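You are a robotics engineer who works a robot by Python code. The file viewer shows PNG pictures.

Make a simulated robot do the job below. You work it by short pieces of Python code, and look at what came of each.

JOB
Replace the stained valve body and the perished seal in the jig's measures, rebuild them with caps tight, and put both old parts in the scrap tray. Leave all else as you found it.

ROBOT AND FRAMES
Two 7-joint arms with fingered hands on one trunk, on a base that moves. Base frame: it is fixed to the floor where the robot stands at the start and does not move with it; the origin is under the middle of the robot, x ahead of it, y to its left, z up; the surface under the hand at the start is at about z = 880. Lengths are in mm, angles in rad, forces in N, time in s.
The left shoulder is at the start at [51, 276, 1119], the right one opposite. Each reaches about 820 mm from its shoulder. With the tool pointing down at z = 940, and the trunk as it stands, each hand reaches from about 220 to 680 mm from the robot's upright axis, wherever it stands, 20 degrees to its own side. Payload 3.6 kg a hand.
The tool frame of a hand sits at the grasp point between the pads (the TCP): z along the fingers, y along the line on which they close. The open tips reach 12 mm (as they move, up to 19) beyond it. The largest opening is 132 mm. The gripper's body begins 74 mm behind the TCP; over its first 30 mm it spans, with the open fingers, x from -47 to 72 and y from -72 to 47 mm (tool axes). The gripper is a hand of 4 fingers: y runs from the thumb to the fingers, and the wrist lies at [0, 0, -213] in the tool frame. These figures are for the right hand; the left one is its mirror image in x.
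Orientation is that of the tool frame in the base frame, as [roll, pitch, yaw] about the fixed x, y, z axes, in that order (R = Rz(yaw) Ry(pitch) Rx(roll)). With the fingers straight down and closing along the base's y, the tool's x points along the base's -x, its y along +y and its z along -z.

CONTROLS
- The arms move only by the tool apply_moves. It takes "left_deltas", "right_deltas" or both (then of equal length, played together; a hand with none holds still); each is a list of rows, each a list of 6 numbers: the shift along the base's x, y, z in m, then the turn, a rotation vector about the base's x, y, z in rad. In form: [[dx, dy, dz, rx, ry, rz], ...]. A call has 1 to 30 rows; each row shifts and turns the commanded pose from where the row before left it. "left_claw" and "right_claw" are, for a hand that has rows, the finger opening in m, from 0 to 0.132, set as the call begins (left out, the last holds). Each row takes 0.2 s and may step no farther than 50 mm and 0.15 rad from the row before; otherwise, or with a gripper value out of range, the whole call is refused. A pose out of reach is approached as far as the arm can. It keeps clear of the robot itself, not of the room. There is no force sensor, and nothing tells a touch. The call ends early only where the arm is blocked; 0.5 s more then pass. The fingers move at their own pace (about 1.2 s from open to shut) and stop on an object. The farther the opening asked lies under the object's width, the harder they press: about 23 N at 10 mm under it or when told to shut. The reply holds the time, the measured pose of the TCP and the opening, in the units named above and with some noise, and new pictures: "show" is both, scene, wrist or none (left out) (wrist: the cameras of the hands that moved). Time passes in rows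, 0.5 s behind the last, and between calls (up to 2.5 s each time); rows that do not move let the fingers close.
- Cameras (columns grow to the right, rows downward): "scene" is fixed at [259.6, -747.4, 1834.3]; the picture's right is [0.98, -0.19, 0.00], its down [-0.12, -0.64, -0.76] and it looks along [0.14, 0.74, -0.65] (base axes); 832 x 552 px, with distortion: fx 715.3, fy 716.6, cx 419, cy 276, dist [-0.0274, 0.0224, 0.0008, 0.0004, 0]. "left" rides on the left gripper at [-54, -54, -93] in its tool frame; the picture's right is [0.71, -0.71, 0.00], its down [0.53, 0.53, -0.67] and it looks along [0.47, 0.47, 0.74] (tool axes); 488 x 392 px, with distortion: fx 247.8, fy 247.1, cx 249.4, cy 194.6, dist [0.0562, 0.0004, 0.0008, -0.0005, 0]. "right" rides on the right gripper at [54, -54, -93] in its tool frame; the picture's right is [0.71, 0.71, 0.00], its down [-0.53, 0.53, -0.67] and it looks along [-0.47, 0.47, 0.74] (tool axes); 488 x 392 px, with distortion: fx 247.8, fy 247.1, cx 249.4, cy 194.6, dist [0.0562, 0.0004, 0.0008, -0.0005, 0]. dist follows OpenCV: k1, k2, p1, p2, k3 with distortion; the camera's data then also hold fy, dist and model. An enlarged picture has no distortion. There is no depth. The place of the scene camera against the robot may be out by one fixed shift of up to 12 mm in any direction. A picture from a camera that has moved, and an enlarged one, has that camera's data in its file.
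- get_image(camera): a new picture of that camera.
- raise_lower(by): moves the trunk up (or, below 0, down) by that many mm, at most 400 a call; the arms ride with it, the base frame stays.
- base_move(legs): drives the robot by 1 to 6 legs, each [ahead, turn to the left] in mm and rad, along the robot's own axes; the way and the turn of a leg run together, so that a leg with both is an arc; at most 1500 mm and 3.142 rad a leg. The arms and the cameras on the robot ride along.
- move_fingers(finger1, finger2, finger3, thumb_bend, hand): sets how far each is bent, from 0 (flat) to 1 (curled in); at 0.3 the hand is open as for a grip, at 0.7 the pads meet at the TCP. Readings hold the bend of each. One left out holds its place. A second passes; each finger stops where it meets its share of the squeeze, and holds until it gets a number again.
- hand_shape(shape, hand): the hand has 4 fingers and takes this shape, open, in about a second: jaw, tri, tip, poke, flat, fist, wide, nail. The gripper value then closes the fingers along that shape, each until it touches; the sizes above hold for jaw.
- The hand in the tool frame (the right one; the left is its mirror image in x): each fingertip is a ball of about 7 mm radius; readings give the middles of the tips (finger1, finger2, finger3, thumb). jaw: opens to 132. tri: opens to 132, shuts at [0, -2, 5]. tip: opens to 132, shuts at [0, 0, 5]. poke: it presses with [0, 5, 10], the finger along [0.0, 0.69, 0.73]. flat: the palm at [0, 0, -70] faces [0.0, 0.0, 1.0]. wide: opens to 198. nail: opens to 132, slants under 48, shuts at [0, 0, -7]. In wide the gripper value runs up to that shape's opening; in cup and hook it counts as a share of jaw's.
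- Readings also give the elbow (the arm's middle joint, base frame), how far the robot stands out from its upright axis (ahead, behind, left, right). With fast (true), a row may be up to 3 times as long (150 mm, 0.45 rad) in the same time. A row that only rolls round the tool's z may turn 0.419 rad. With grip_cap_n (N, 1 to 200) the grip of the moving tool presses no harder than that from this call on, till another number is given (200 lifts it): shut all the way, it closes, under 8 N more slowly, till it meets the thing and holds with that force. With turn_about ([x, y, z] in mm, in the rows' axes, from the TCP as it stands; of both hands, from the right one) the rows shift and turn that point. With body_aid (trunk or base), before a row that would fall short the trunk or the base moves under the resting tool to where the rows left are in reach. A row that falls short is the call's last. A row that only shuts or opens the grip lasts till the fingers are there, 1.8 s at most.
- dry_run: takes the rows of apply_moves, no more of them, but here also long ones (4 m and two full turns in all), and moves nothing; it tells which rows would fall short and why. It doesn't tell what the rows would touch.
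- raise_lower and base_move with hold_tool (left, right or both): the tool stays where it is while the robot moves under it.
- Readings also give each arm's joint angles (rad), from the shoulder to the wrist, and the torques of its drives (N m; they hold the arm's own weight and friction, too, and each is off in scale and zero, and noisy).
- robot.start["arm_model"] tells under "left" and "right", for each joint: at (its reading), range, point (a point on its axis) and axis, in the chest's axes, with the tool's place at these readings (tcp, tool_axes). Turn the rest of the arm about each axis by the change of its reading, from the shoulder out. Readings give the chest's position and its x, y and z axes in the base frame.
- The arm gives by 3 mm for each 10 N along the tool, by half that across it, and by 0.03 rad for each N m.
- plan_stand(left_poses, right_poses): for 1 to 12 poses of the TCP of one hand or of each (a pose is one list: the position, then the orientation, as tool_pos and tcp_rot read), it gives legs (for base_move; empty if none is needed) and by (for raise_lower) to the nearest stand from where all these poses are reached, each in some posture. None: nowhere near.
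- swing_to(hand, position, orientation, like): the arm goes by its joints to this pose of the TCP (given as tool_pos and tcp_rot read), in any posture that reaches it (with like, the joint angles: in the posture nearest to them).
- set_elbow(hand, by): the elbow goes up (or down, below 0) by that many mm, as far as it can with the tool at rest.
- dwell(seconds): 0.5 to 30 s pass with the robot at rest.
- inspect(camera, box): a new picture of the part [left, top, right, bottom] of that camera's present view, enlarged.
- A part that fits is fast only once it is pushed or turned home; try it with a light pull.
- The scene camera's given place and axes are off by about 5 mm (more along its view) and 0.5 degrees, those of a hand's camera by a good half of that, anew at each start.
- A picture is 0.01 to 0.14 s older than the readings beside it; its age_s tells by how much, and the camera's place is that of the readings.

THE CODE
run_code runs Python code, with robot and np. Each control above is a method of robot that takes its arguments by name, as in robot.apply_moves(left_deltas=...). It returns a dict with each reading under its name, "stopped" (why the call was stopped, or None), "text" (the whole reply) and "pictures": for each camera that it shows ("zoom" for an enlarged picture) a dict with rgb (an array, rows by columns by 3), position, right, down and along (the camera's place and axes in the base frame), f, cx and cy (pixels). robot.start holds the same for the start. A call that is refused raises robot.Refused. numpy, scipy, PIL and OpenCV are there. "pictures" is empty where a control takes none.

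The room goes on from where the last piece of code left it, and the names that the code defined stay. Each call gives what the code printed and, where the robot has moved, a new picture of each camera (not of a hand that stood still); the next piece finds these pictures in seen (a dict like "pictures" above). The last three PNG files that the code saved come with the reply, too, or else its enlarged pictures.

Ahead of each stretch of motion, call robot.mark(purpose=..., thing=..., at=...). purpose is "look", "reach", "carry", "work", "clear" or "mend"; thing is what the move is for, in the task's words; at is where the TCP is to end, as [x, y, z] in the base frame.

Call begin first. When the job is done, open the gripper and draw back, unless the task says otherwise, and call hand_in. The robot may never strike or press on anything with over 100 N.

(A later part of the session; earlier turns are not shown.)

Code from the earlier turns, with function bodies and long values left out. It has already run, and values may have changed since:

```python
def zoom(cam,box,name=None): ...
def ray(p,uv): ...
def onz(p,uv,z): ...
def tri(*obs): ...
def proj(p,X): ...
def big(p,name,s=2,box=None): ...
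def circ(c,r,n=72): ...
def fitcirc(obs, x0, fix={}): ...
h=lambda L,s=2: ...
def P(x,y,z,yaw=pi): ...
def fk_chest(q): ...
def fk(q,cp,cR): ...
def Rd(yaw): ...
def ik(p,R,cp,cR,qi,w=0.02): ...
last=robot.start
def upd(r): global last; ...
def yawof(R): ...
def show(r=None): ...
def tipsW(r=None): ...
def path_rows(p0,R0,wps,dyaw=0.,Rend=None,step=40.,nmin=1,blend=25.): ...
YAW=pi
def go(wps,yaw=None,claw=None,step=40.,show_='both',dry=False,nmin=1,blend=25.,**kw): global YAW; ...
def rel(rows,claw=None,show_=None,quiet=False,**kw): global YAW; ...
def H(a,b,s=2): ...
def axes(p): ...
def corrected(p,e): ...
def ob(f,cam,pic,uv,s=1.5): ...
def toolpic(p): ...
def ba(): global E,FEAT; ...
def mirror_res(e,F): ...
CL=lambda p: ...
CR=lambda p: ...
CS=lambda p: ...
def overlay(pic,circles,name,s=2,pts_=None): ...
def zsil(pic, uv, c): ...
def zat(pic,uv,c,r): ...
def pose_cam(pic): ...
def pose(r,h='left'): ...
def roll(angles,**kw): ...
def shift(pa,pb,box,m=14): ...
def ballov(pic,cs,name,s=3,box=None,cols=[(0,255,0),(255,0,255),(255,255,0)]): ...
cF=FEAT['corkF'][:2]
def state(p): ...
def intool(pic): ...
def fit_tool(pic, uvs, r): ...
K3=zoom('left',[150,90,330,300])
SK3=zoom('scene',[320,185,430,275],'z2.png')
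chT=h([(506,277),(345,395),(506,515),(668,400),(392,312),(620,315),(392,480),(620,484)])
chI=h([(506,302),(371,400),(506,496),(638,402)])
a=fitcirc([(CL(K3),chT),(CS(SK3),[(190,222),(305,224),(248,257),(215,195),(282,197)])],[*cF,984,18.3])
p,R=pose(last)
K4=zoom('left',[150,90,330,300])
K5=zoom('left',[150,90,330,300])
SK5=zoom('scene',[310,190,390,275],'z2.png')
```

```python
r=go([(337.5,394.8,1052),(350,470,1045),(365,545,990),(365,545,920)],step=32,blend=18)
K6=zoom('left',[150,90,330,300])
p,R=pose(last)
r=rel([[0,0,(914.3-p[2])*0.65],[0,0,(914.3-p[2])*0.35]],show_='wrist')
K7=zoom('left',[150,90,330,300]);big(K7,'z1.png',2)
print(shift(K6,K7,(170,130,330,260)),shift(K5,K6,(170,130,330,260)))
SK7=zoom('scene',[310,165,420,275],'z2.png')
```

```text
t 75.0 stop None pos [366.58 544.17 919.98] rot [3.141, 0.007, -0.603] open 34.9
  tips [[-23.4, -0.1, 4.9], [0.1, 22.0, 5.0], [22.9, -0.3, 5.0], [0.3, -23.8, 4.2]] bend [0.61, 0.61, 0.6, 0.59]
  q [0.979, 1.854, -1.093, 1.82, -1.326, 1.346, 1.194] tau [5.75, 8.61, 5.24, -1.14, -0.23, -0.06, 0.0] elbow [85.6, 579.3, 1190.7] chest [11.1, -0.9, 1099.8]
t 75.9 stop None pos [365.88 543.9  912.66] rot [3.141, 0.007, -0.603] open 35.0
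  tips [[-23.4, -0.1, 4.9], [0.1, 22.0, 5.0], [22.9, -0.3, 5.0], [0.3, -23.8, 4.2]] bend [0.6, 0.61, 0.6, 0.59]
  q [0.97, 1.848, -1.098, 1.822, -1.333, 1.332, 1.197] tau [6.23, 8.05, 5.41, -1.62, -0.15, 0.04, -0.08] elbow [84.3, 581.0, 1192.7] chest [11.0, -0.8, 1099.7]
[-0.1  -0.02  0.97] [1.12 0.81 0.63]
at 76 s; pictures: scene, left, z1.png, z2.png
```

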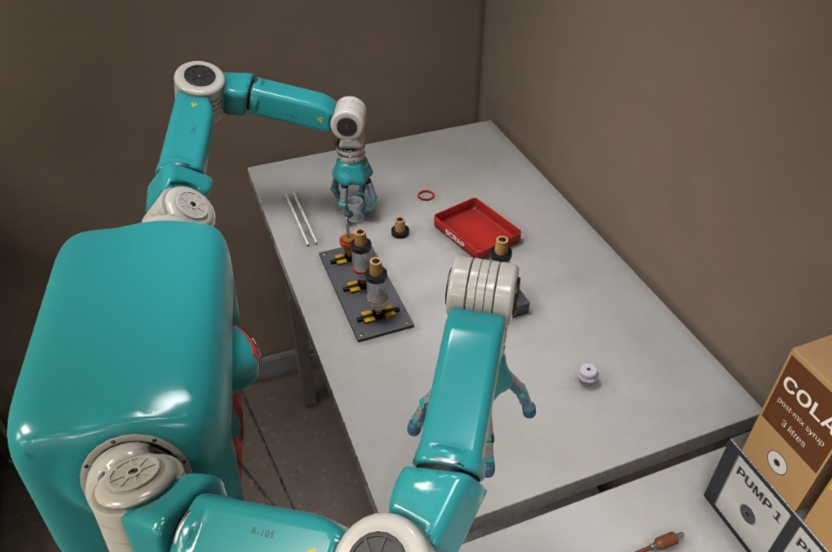

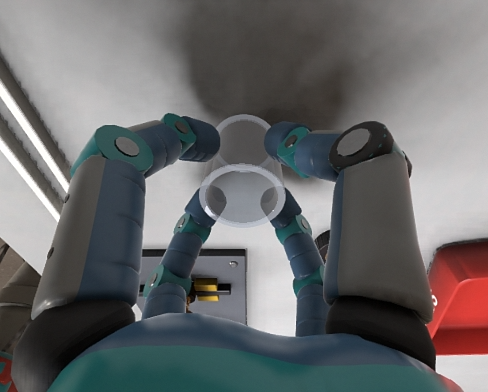

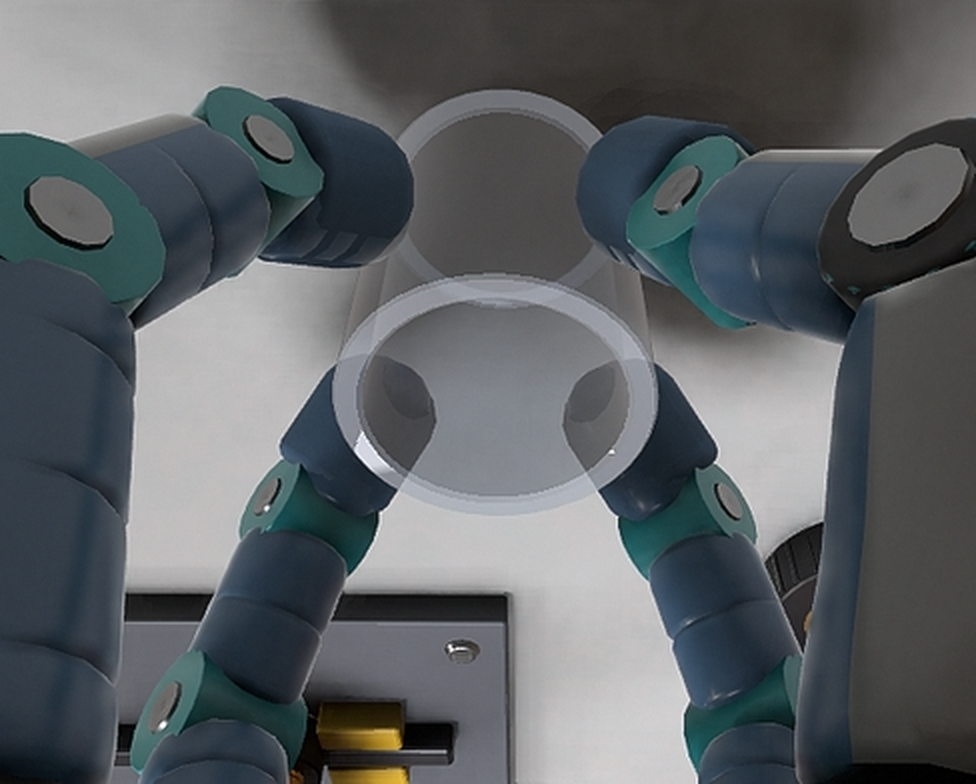

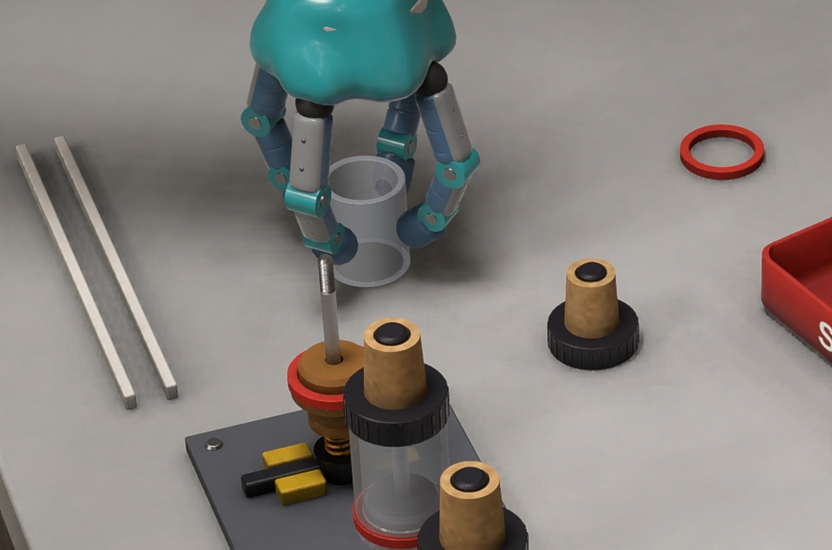

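```python
chT7=h([(496,273),(333,392),(496,515),(658,398),(380,308),(612,312),(380,478),(612,482)])
chB7=h([(500,88),(440,103),(405,133),(560,104),(597,134),(500,308),(450,298),(555,296)])
print('top',fit_tool(K7,chT7,18.4),'bottom',fitcirc([(intool(K7),chB7)],[0,0,35,18.4],{3:18.4}))
r=rel([[0,0,-1.8]],show_='wrist')
K8=zoom('left',[150,90,330,300]);print(shift(K7,K8,(170,130,330,260)),pose_cam(K7)[0],pose_cam(K8)[0])
```

```text
top (array([  0.3 ,  -0.29, -12.16,  18.4 ]), 0.07) bottom (array([ 0.38,  0.23, 32.64, 18.4 ]), 0.21)
t 76.6 stop None pos [365.04 543.69 912.53] rot [3.141, 0.007, -0.603] open 35.3
  tips [[-23.4, -0.1, 4.9], [0.1, 22.0, 5.0], [22.9, -0.3, 5.0], [0.3, -23.8, 4.2]] bend [0.6, 0.61, 0.6, 0.59]
  q [0.967, 1.85, -1.1, 1.824, -1.335, 1.328, 1.196] tau [5.65, 7.14, 5.3, -1.59, -0.18, 0.08, 0.03] elbow [84.3, 581.0, 1192.7] chest [11.0, -0.9, 1099.7]
[ 0.06 -0.13  0.99] [366.15 544.   912.83] [364.79 543.28 912.77]
at 77 s; pictures: scene, 172_zoom.png
```

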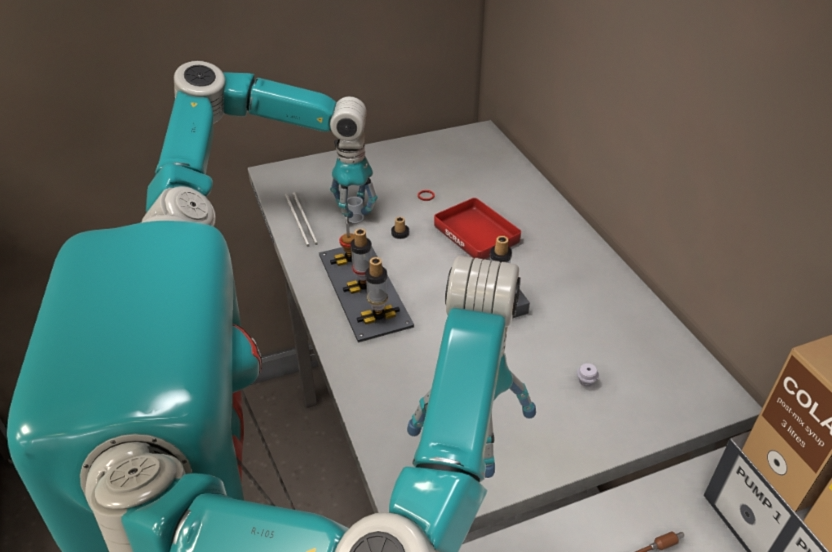

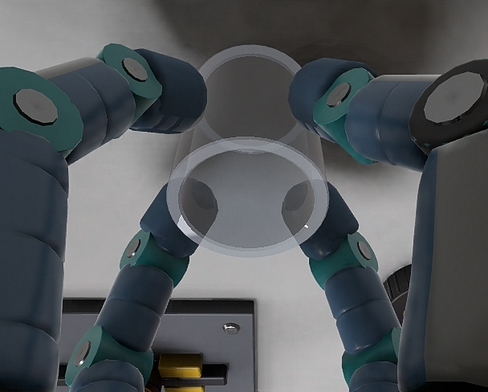

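```python
CHF=dict(p=pose(last)[0].copy(),yaw=YAW)
robot.mark(purpose='clear',thing='chamber of the stained measure',at=[365,544,960])
rel([[0,0,0.8]],claw=54,quiet=True)
robot.mark(purpose='reach',thing='good seal on the stained valve body',at=[337.4,394.5,942])
r=go([(365,544,975),(352,475,1028),(337.4,394.5,1028),(337.4,394.5,956)],step=32,blend=20)
K9=zoom('left',[170,90,320,220]);big(K9,'z1.png',2)
SK9=zoom('scene',[310,190,390,275],'z2.png')
```

```text
t 80.3 stop None pos [337.47 395.11 956.16] rot [-3.136, -0.002, -0.602] open 52.9
  tips [[-33.7, 0.0, 5.6], [-0.3, 32.9, 5.6], [33.5, 0.7, 5.3], [-0.3, -34.0, 5.9]] bend [0.54, 0.54, 0.54, 0.54]
  q [1.176, 1.768, -1.031, 2.239, -1.332, 1.468, 1.744] tau [6.13, 4.9, 5.32, -1.24, -0.18, -0.01, 0.01] elbow [110.4, 575.7, 1193.3] chest [11.2, 0.1, 1102.3]
at 80 s; pictures: scene, left, z1.png, z2.png
```

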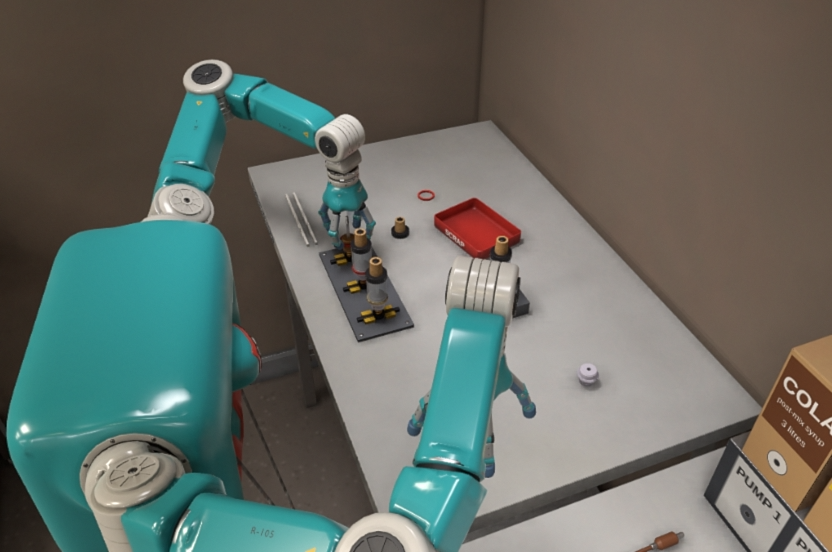

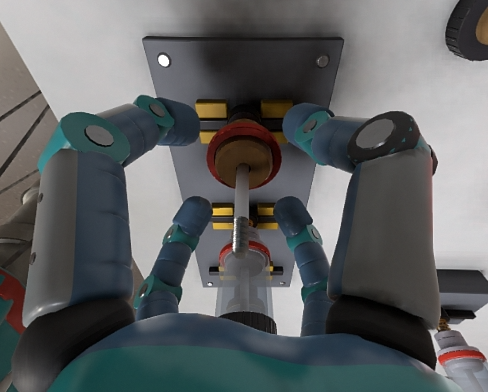

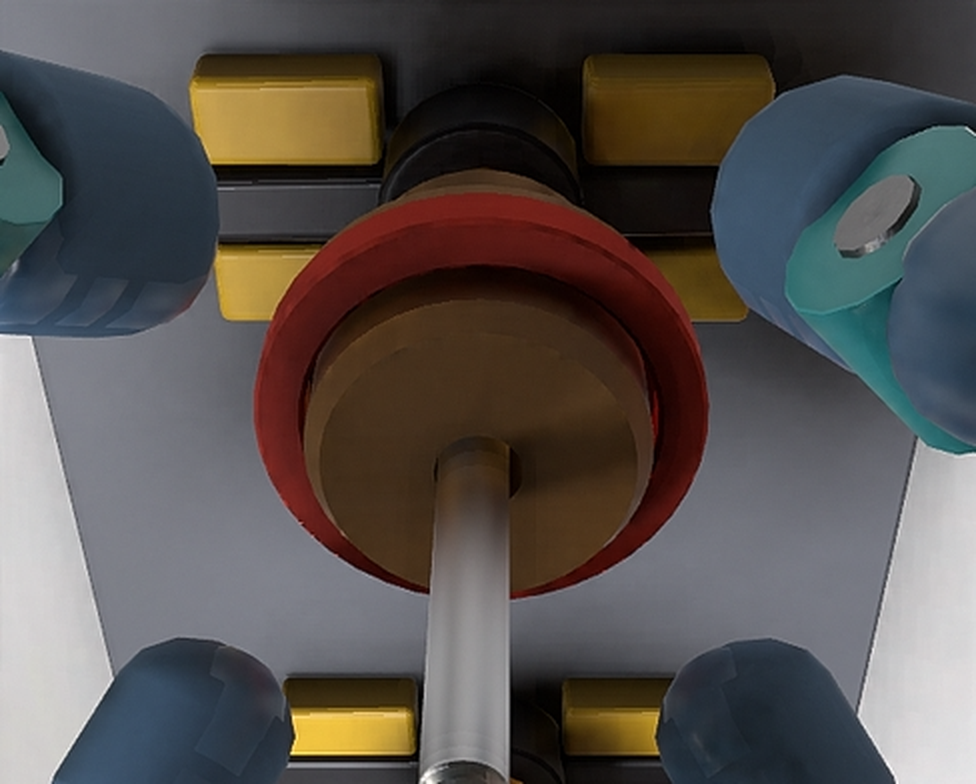

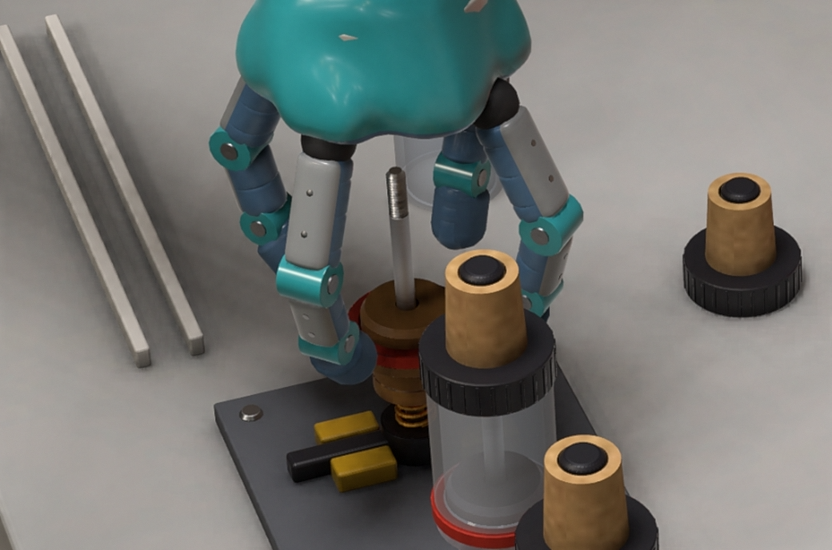

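```python
sT=h([(480,216),(390,232),(310,285),(255,405),(300,525),(380,578),(570,235),(660,295),(708,410),(665,520),(590,574)])
sB=h([(480,192),(400,203),(560,203)])
bT=h([(480,332),(400,350),(340,400),(320,470),(350,540),(410,585),(570,352),(622,405),(638,470),(605,545),(550,587)])
bC=h([(480,298),(390,322),(325,385),(570,320),(635,385)])
SK7b=SK7
a=fitcirc([(CL(K9),sT),(CS(SK7),[(288,376),(295,360),(300,392),(320,399),(340,400)])],[*cF,938,19.5]);print('seal top',a)
print('seal top on axis',fitcirc([(CL(K9),sT)],[*cF,938,19.5],{1:394.5}))
a=fitcirc([(CL(K9),sT)],[*cF,938,19.5],{1:394.5})
print('seal bottom',fitcirc([(CL(K9),sB)],a[0],{0:a[0][0],1:a[0][1],3:a[0][3]}))
b=fitcirc([(CL(K9),bT)],[*cF,947,13],{1:394.5});print('boss top',b)
print('boss chamfer',fitcirc([(CL(K9),bC)],[*cF,945,14.7],{0:b[0][0],1:394.5}))
print('hole',np.linalg.norm(onz(CL(K9),H(434,475),b[0][2])-onz(CL(K9),H(523,475),b[0][2])))
print('in tool',fit_tool(K9,sT,19.5),fit_tool(K9,sT,19.0),pose_cam(K9)[0])
```

```text
seal top (array([338.58, 394.81, 939.28,  19.17]), 0.26)
seal top on axis (array([338.77, 394.5 , 938.8 ,  19.21]), 0.14)
seal bottom (array([338.77, 394.5 , 934.13,  19.21]), 0.08)
boss top (array([338.82, 394.5 , 945.63,  13.16]), 0.19)
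boss chamfer (array([338.82, 394.5 , 941.86,  13.98]), 0.09)
hole 7.295377207209279
in tool (array([-34.65, -39.09, -90.08,  19.5 ]), 0.0) (array([-34.96, -39.48, -90.08,  19.  ]), 0.0) [338.13 394.72 956.02]
at 80 s; pictures: none, as the robot has not moved
```

```python
def fit_tool(pic,uvs,r,z0=0): return fitcirc([(intool(pic),uvs)],[0,0,z0,r],{3:r})
print(fit_tool(K9,sT,19.2,17))
p,R=pose(last)
d=np.array([338.0,394.6,942.3])-p
r=rel([list(d*0.65),list(d*0.35)],claw=46,show_='wrist')
K10=zoom('left',[170,90,320,220]);big(K10,'z1.png',2)
```

```text
(array([ 0.57, -0.15, 17.18, 19.2 ]), 0.15)
t 81.2 stop None pos [337.81 395.09 942.57] rot [-3.136, -0.002, -0.602] open 45.2
  tips [[-27.8, 0.3, 4.9], [-0.1, 26.7, 5.0], [28.4, -0.4, 5.2], [0.8, -28.7, 4.6]] bend [0.57, 0.58, 0.58, 0.56]
  q [1.15, 1.759, -1.045, 2.248, -1.365, 1.436, 1.751] tau [6.27, 5.54, 5.17, -1.44, -0.21, 0.02, 0.03] elbow [114.0, 576.5, 1189.4] chest [11.2, 0.1, 1102.3]
at 81 s; pictures: scene, left, z1.png
```

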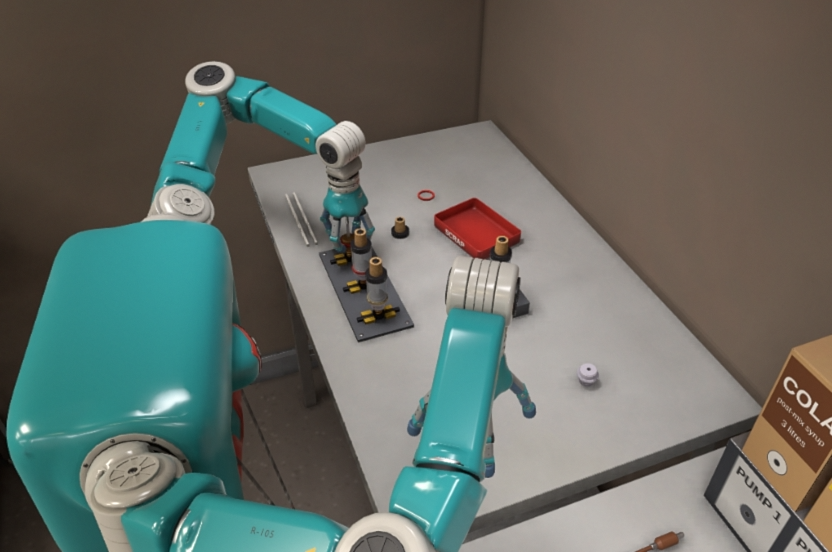

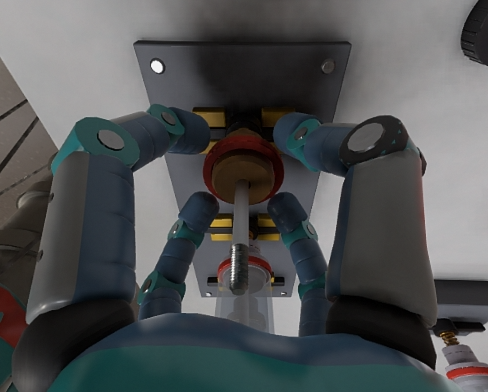

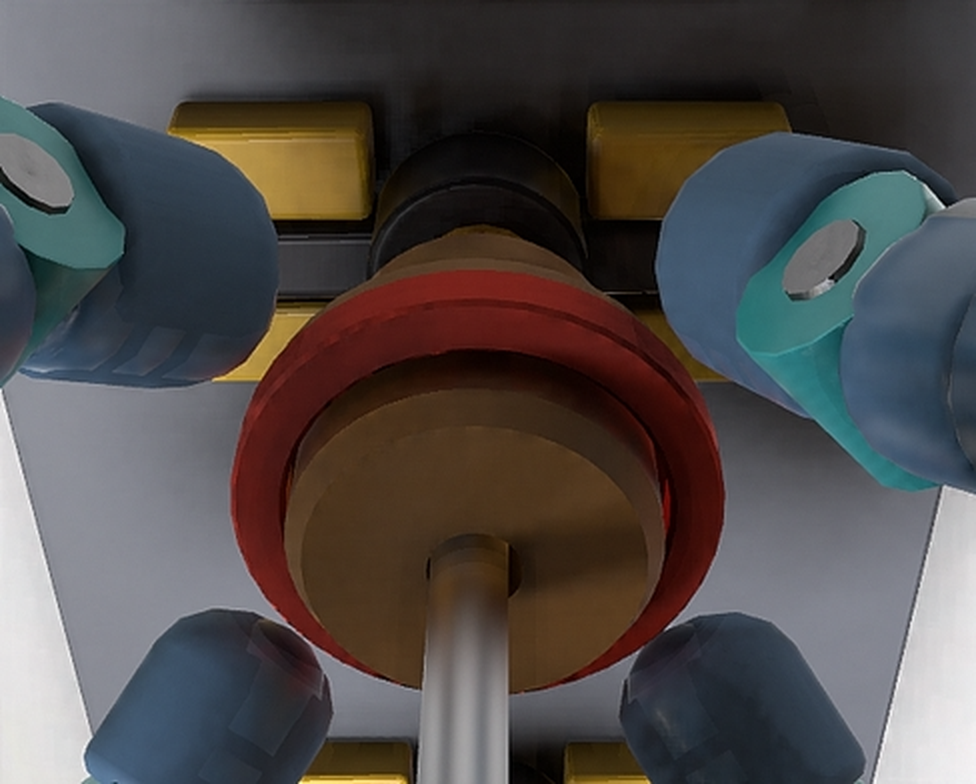

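```python
sT10=h([(478,299),(380,315),(290,370),(232,505),(275,618),(350,668),(580,318),(672,378),(724,505),(690,600),(600,672)])
print(fit_tool(K10,sT10,19.2,4),fitcirc([(intool(K10),sT10)],[0,0,4,19.2],{0:0.3,1:0}))
robot.mark(purpose='carry',thing='good seal of the stained measure',at=[470,360,892])
rel([[0,-0.3,-0.4],[0,0,0]],claw=35,grip_cap_n=4,show_='wrist')
K11=zoom('left',[170,90,320,220]);big(K11,'z1.png',2)
SEZ=pose(last)[0][2]
r=rel([[0,0,2],[0,0,4]],show_='wrist')
K12=zoom('left',[170,90,320,220]);big(K12,'z2.png',2)
SK12=zoom('scene',[310,190,390,275],'z3.png')
```

```text
(array([ 0.02, -0.68,  3.09, 19.2 ]), 0.18) (array([ 0.3 ,  0.  ,  4.  , 19.39]), 0.25)
t 81.9 stop None pos [337.97 393.97 942.52] rot [-3.136, -0.002, -0.602] open 37.9
  tips [[-23.8, 0.1, 4.1], [0.5, 24.4, 5.3], [24.1, 0.3, 4.6], [-0.9, -26.1, 5.0]] bend [0.6, 0.6, 0.6, 0.58]
  q [1.15, 1.756, -1.045, 2.248, -1.367, 1.436, 1.756] tau [6.46, 5.66, 5.27, -1.44, -0.11, 0.05, -0.1] elbow [115.0, 578.4, 1190.3] chest [11.2, -0.0, 1102.3]
t 82.8 stop None pos [337.83 393.93 947.64] rot [-3.134, -0.003, -0.602] open 37.9
  tips [[-23.8, 0.1, 4.1], [0.5, 24.4, 5.3], [24.1, 0.3, 4.6], [-0.9, -26.1, 5.0]] bend [0.6, 0.6, 0.6, 0.58]
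  q [1.159, 1.759, -1.037, 2.243, -1.353, 1.45, 1.751] tau [6.48, 5.97, 4.81, -1.72, -0.13, 0.07, -0.06] elbow [112.6, 576.2, 1189.1] chest [11.1, -0.0, 1102.3]
at 83 s; pictures: scene, left, z1.png, z2.png, z3.png
```

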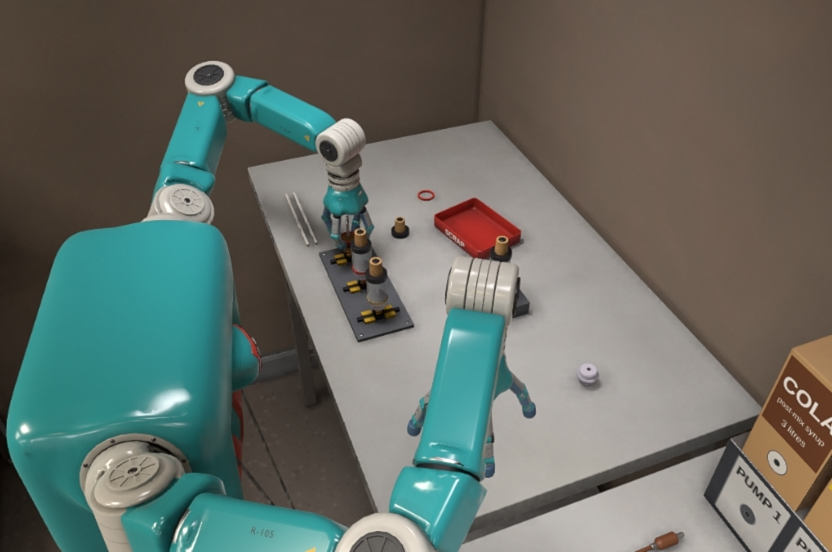

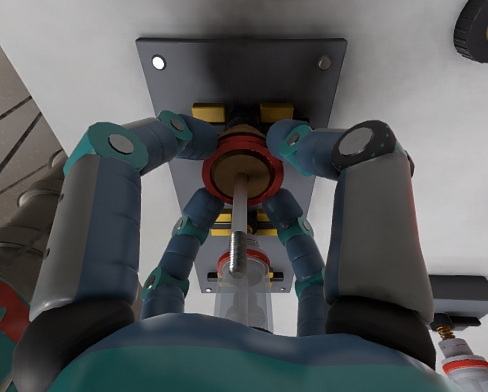

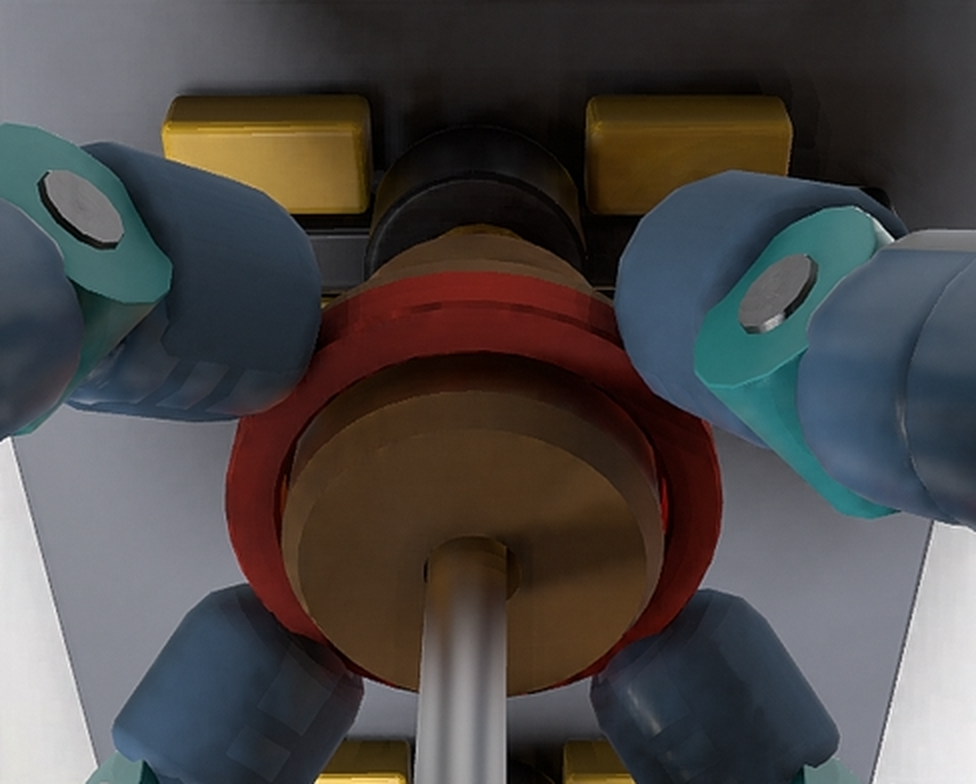

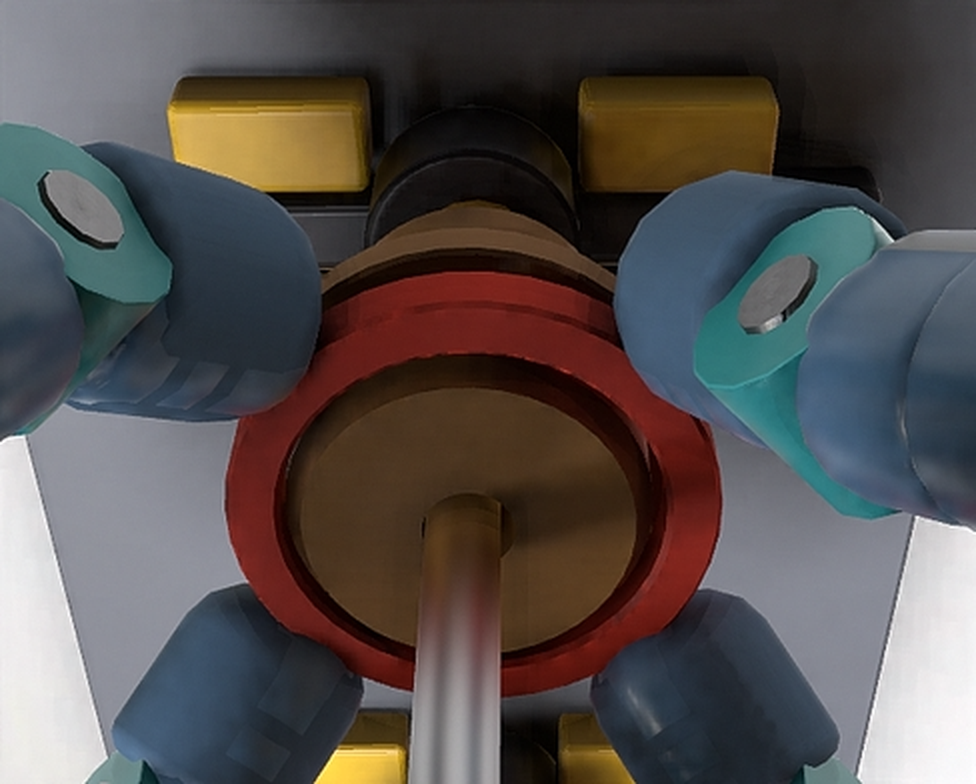

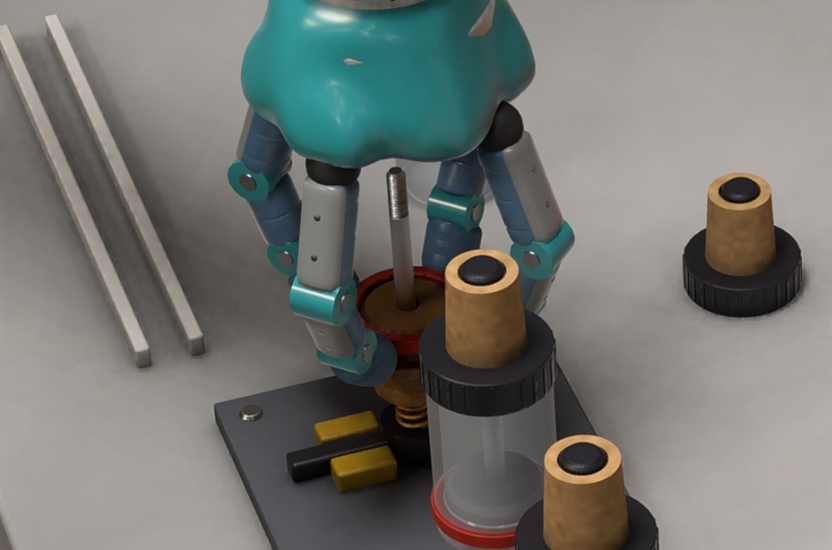

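```python
r=go([(338,394.4,1026),(420,385,1020),(470,360,960),(470,360,900)],step=32,blend=16,show_='wrist')
K13=zoom('left',[170,90,320,220]);big(K13,'z1.png',2)
print(shift(K12,K13,(120,215,360,350)))
p,R=pose(last)
r=rel([[0,0,(892.3-p[2])*0.65],[0,0,(892.3-p[2])*0.35]],show_='wrist')
K14=zoom('left',[170,90,320,220]);big(K14,'z2.png',2)
SK14=zoom('scene',[370,210,460,290],'z3.png')
```

```text
t 85.4 stop None pos [469.39 361.26 899.8 ] rot [-3.141, 0.002, -0.613] open 37.9
  tips [[-23.8, 0.1, 4.1], [0.5, 24.4, 5.3], [24.1, 0.3, 4.6], [-0.9, -26.1, 5.0]] bend [0.6, 0.6, 0.6, 0.58]
  q [1.223, 1.293, -1.112, 1.758, -1.532, 1.532, 1.686] tau [10.67, 5.9, 5.1, -0.15, -0.26, -0.04, 0.06] elbow [237.0, 529.0, 1125.2] chest [11.0, 0.6, 1099.9]
[ 3.   14.    0.24]
t 86.0 stop None pos [470.85 360.7  893.57] rot [-3.141, 0.002, -0.613] open 37.9
  tips [[-23.8, 0.1, 4.1], [0.5, 24.4, 5.3], [24.1, 0.3, 4.6], [-0.9, -26.1, 5.0]] bend [0.6, 0.6, 0.6, 0.58]
  q [1.213, 1.288, -1.117, 1.758, -1.543, 1.522, 1.689] tau [11.03, 5.76, 5.74, -0.25, -0.18, 0.02, 0.05] elbow [234.4, 532.5, 1122.0] chest [11.0, 0.6, 1099.9]
at 86 s; pictures: scene, left, z1.png, z2.png, z3.png
```

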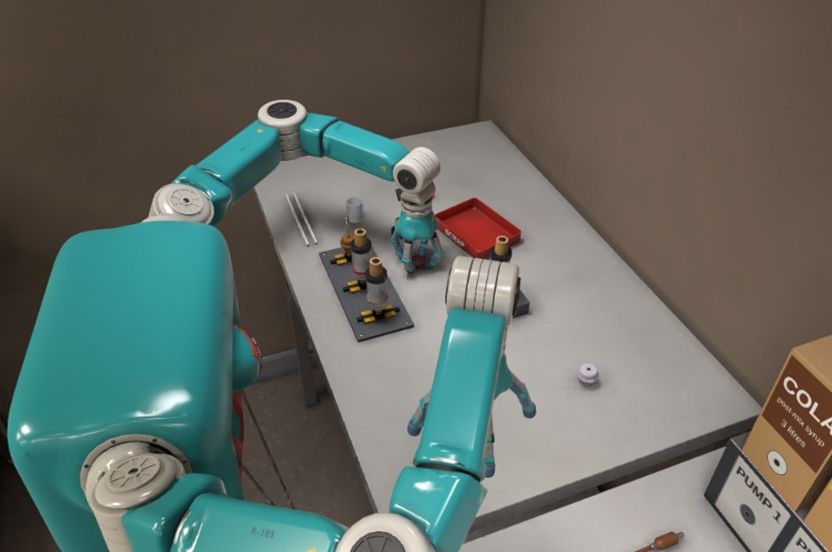

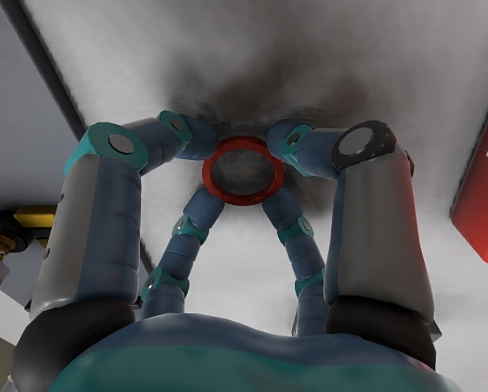

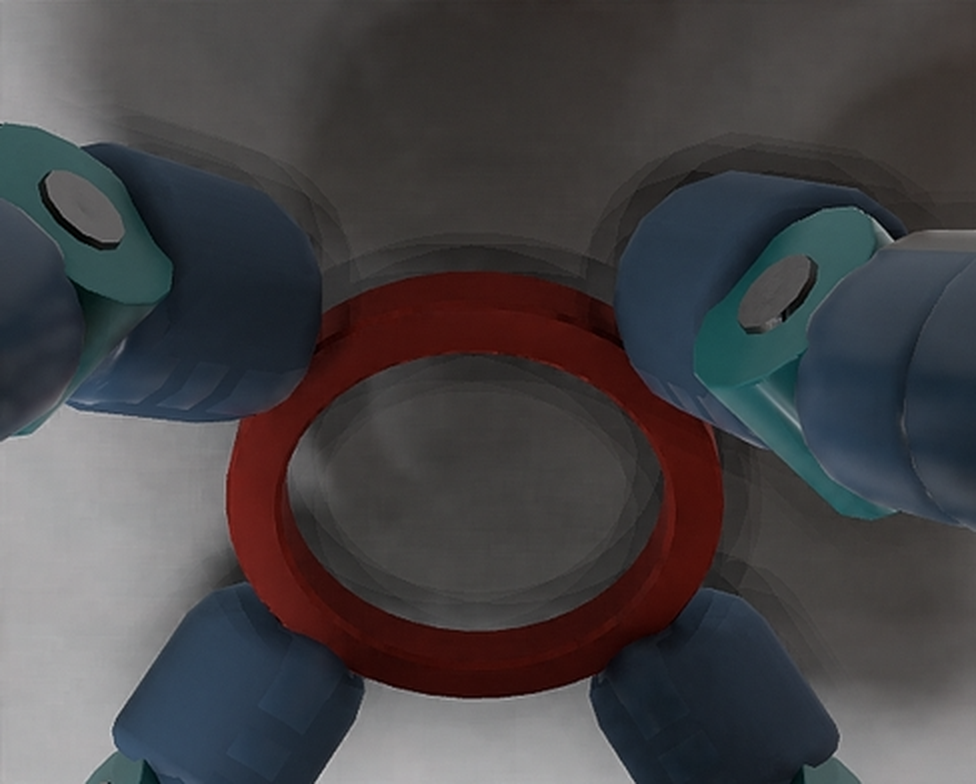

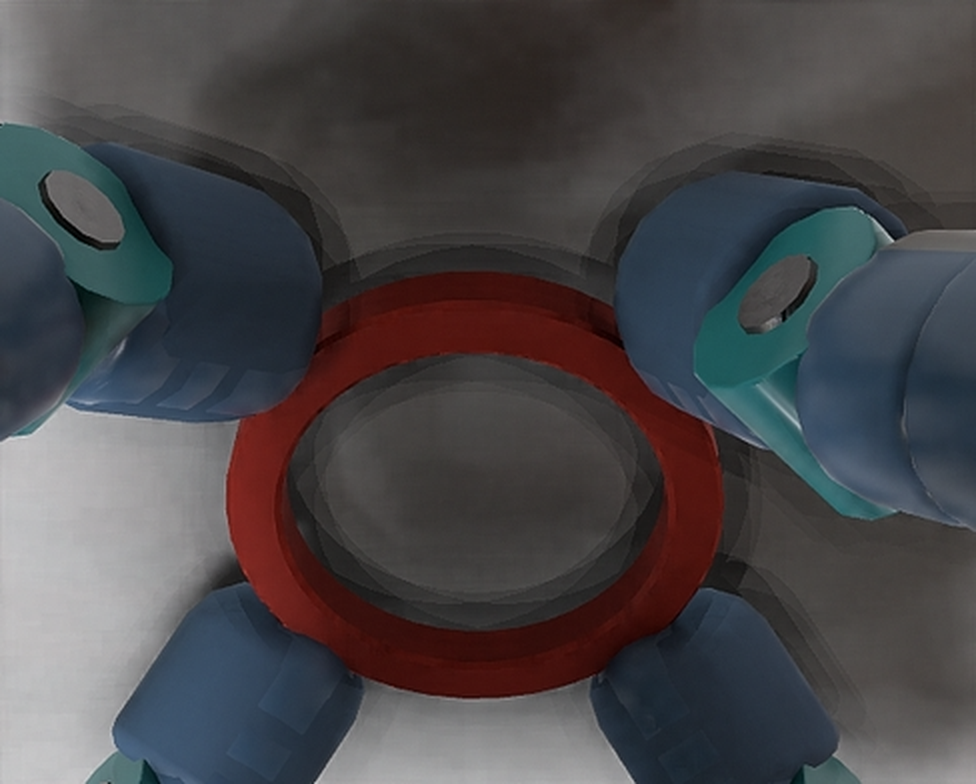

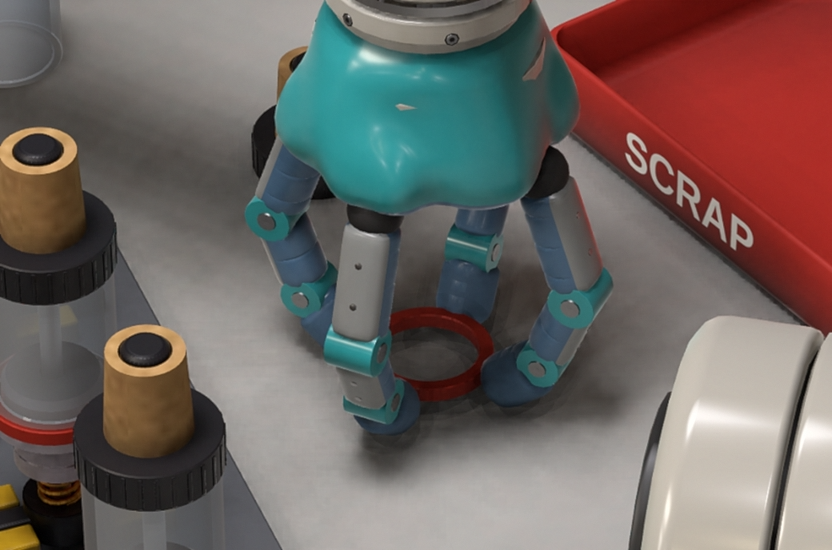

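```python
rel([[0,0,-1.3]],quiet=True)
robot.mark(purpose='clear',thing='good seal of the stained measure',at=[470,360,930])
r=rel([[0,0,0]],claw=52,show_='wrist')
K15=zoom('left',[170,90,320,220]);big(K15,'z2.png',2)
SK15=zoom('scene',[370,210,460,290],'z3.png')
def redmask(p):
    a=p['rgb'].astype(int); return ((a[...,0]>1.7*a[...,1]+8)&(a[...,0]>1.7*a[...,2]+8)).astype(np.uint8)
```

```text
t 88.0 stop None pos [471.21 360.24 893.83] rot [-3.141, 0.0, -0.611] open 53.8
  tips [[-32.3, -0.2, 4.7], [0.9, 35.2, 4.4], [34.4, 0.1, 5.0], [-0.7, -33.3, 5.5]] bend [0.55, 0.53, 0.53, 0.54]
  q [1.211, 1.286, -1.117, 1.754, -1.543, 1.518, 1.686] tau [10.22, 5.15, 4.89, -1.0, -0.17, 0.03, 0.0] elbow [237.4, 528.8, 1122.3] chest [10.8, 0.5, 1099.9]
at 88 s; pictures: scene, left, z2.png, z3.png
```

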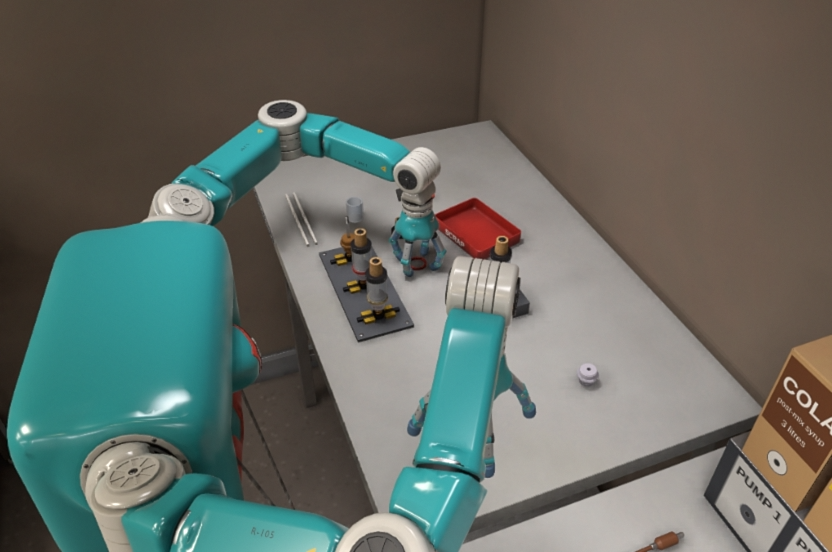

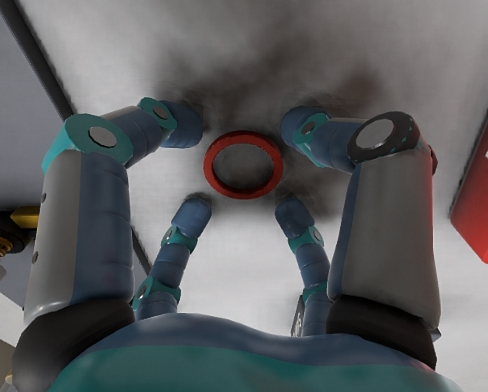

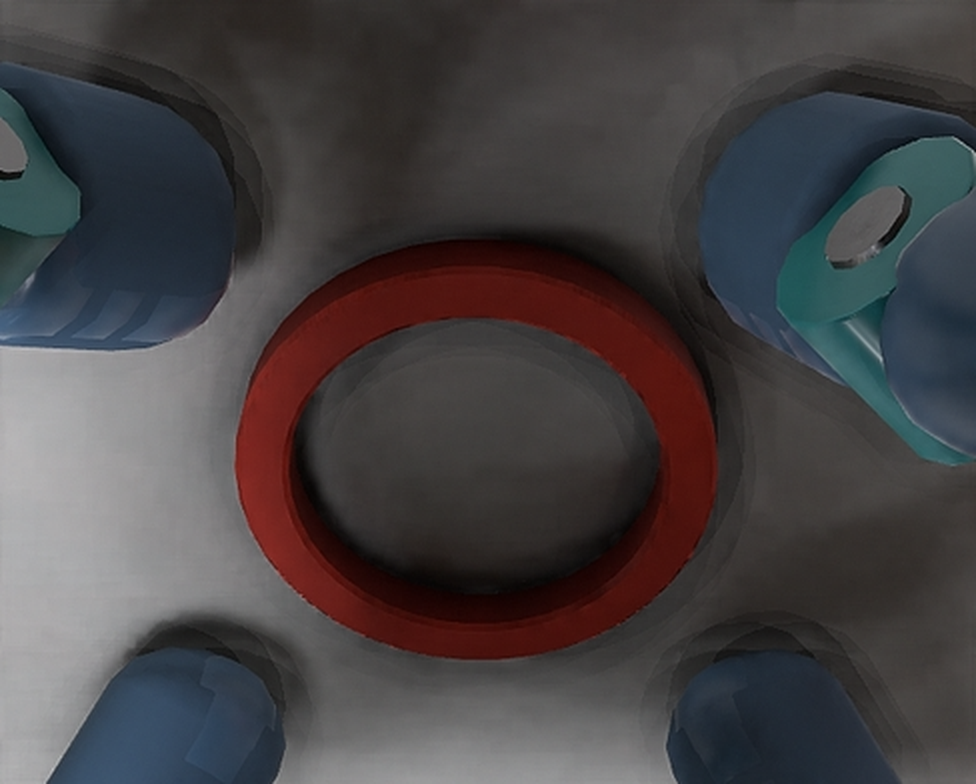

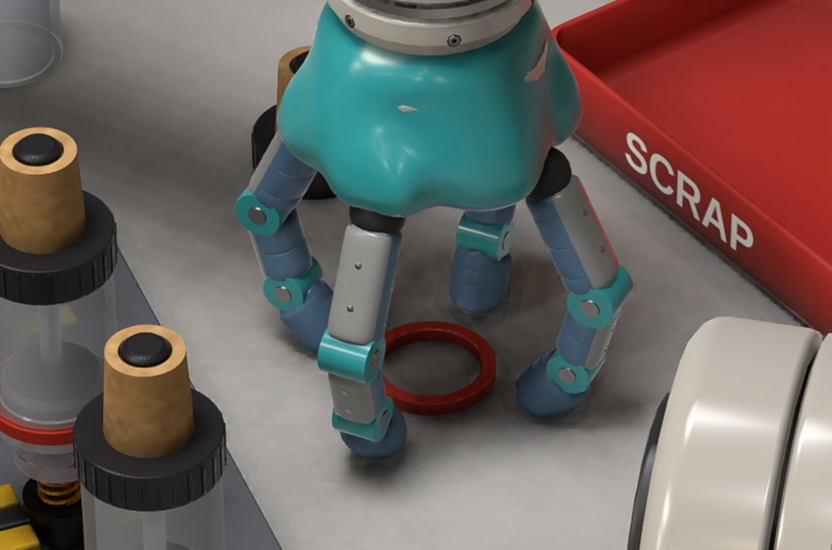

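```python
sT15=h([(478,264),(380,282),(290,335),(235,460),(275,575),(360,635),(478,660),(580,285),(668,340),(717,455),(680,570),(595,636)])
print(fit_tool(K15,sT15,19.2,8),fitcirc([(CL(K15),sT15)],[471,360,885,19.2],{3:19.2}),fitcirc([(CL(K15),sT15)],[471,360,885,19.2],{2:885}),pose_cam(K15)[0])
SEF=dict(p=pose(last)[0].copy(),yaw=YAW)
robot.mark(purpose='reach',thing='stained valve body',at=[338,394.5,946])
r=go([(471,360,960),(425,385,1026),(338,394.5,1026),(338,394.5,946)],claw=46,step=32,blend=18)
K16=zoom('left',[170,90,320,220]);big(K16,'z1.png',2)
```

```text
(array([-0.45, -0.97,  7.22, 19.2 ]), 0.14) (array([472.  , 361.04, 886.98,  19.2 ]), 0.14) (array([472.19, 359.61, 885.  ,  19.59]), 0.15) [471.82 359.97 894.17]
t 90.9 stop None pos [337.28 393.43 944.73] rot [-3.141, 0.0, -0.605] open 44.2
  tips [[-28.5, -0.1, 5.4], [0.0, 30.6, 5.7], [30.0, 0.1, 5.0], [0.2, -29.4, 5.7]] bend [0.56, 0.56, 0.56, 0.57]
  q [1.155, 1.759, -1.035, 2.246, -1.353, 1.449, 1.752] tau [6.23, 5.01, 4.94, -2.04, -0.13, 0.12, 0.02] elbow [115.1, 574.5, 1187.8] chest [11.8, 0.9, 1099.8]
at 91 s; pictures: scene, left, z1.png
```

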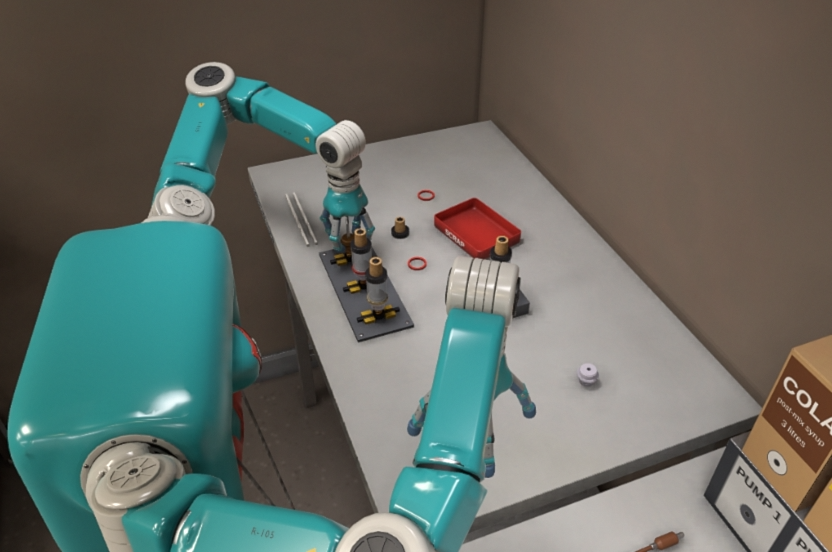

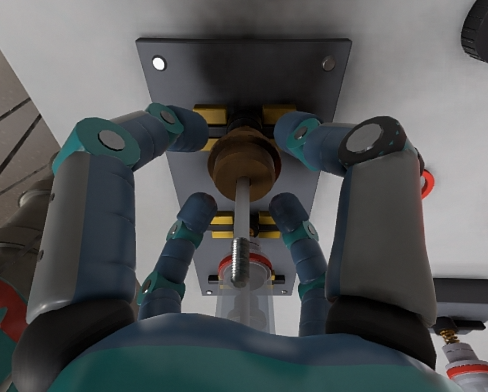

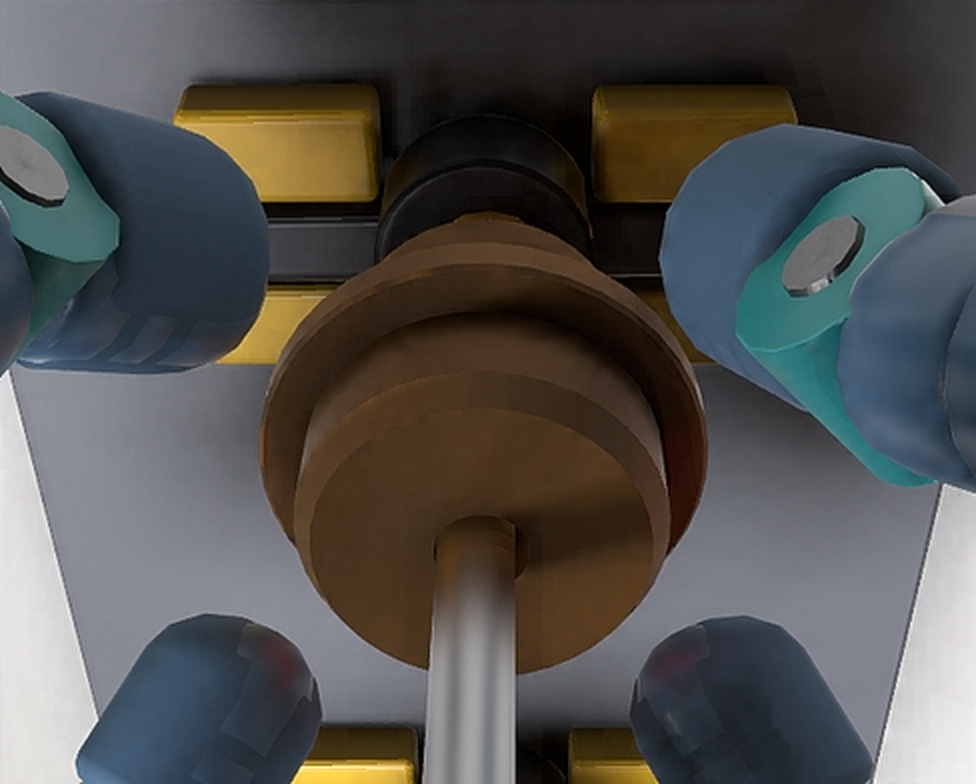

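```python
bT16=h([(482,408),(400,425),(335,475),(310,555),(340,625),(400,661),(570,428),(630,475),(655,555),(625,628),(560,667)])
bC16=h([(482,372),(390,392),(318,452),(295,530),(580,395),(648,455),(670,535)])
fT16=h([(485,264),(380,285),(295,350),(262,450),(280,520),(590,288),(672,350),(707,445),(690,520)])
b=fitcirc([(CL(K16),bT16)],[*cF,946,13],{1:394.5});print('boss top',b)
for nm,pp,x0 in [('chamfer',bC16,[943,14.5]),('flange top',fT16,[934,18])]: print(nm,fitcirc([(CL(K16),pp)],[b[0][0],394.5,*x0],{0:b[0][0],1:394.5}))
p,R=pose(last)
robot.mark(purpose='carry',thing='stained valve body',at=[620,455,925])
rel([list(np.array([338.0,394.4,946.3])-p),[0,0,0],[0,0,0]],claw=24,grip_cap_n=5,show_='wrist')
K17=zoom('left',[170,90,320,220]);big(K17,'z1.png',2)
BZ=pose(last)[0][2]
r=rel([[0,0,3],[0,0,6],[0,0,9]],show_='wrist')
K18=zoom('left',[170,90,320,220]);big(K18,'z2.png',2)
SK18=zoom('scene',[310,190,390,275],'z3.png');print(*state(SK18))
```

```text
boss top (array([337.51, 394.5 , 946.02,  13.09]), 0.14)
chamfer (array([337.51, 394.5 , 943.42,  14.38]), 0.08)
flange top (array([337.51, 394.5 , 934.4 ,  18.06]), 0.06)
t 92.0 stop None pos [336.56 395.24 946.72] rot [-3.139, 0.0, -0.603] open 28.3
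  tips [[-19.3, -0.7, 4.6], [-0.8, 19.9, 5.0], [19.8, -0.8, 5.0], [-0.1, -19.2, 5.1]] bend [0.62, 0.62, 0.62, 0.61]
  q [1.157, 1.761, -1.035, 2.241, -1.351, 1.452, 1.747] tau [6.45, 5.34, 5.27, -1.71, -0.17, 0.0, -0.03] elbow [114.0, 575.4, 1190.1] chest [11.8, 0.9, 1099.7]
t 93.0 stop None pos [338.27 395.43 964.29] rot [-3.139, -0.002, -0.605] open 27.3
  tips [[-19.3, -0.7, 4.6], [0.2, 18.1, 4.5], [19.8, -0.8, 5.0], [-0.1, -19.2, 5.1]] bend [0.62, 0.62, 0.62, 0.61]
  q [1.187, 1.772, -1.005, 2.229, -1.307, 1.496, 1.738] tau [6.52, 5.75, 5.39, -2.0, -0.15, 0.05, -0.02] elbow [112.8, 575.1, 1193.2] chest [11.7, 0.9, 1099.8]
cork [13.73  0.8   0.29] seal [-14.     8.     0.54] spring [ 1.86 -0.83  0.92]
at 93 s; pictures: scene, left, z1.png, z2.png, z3.png
```

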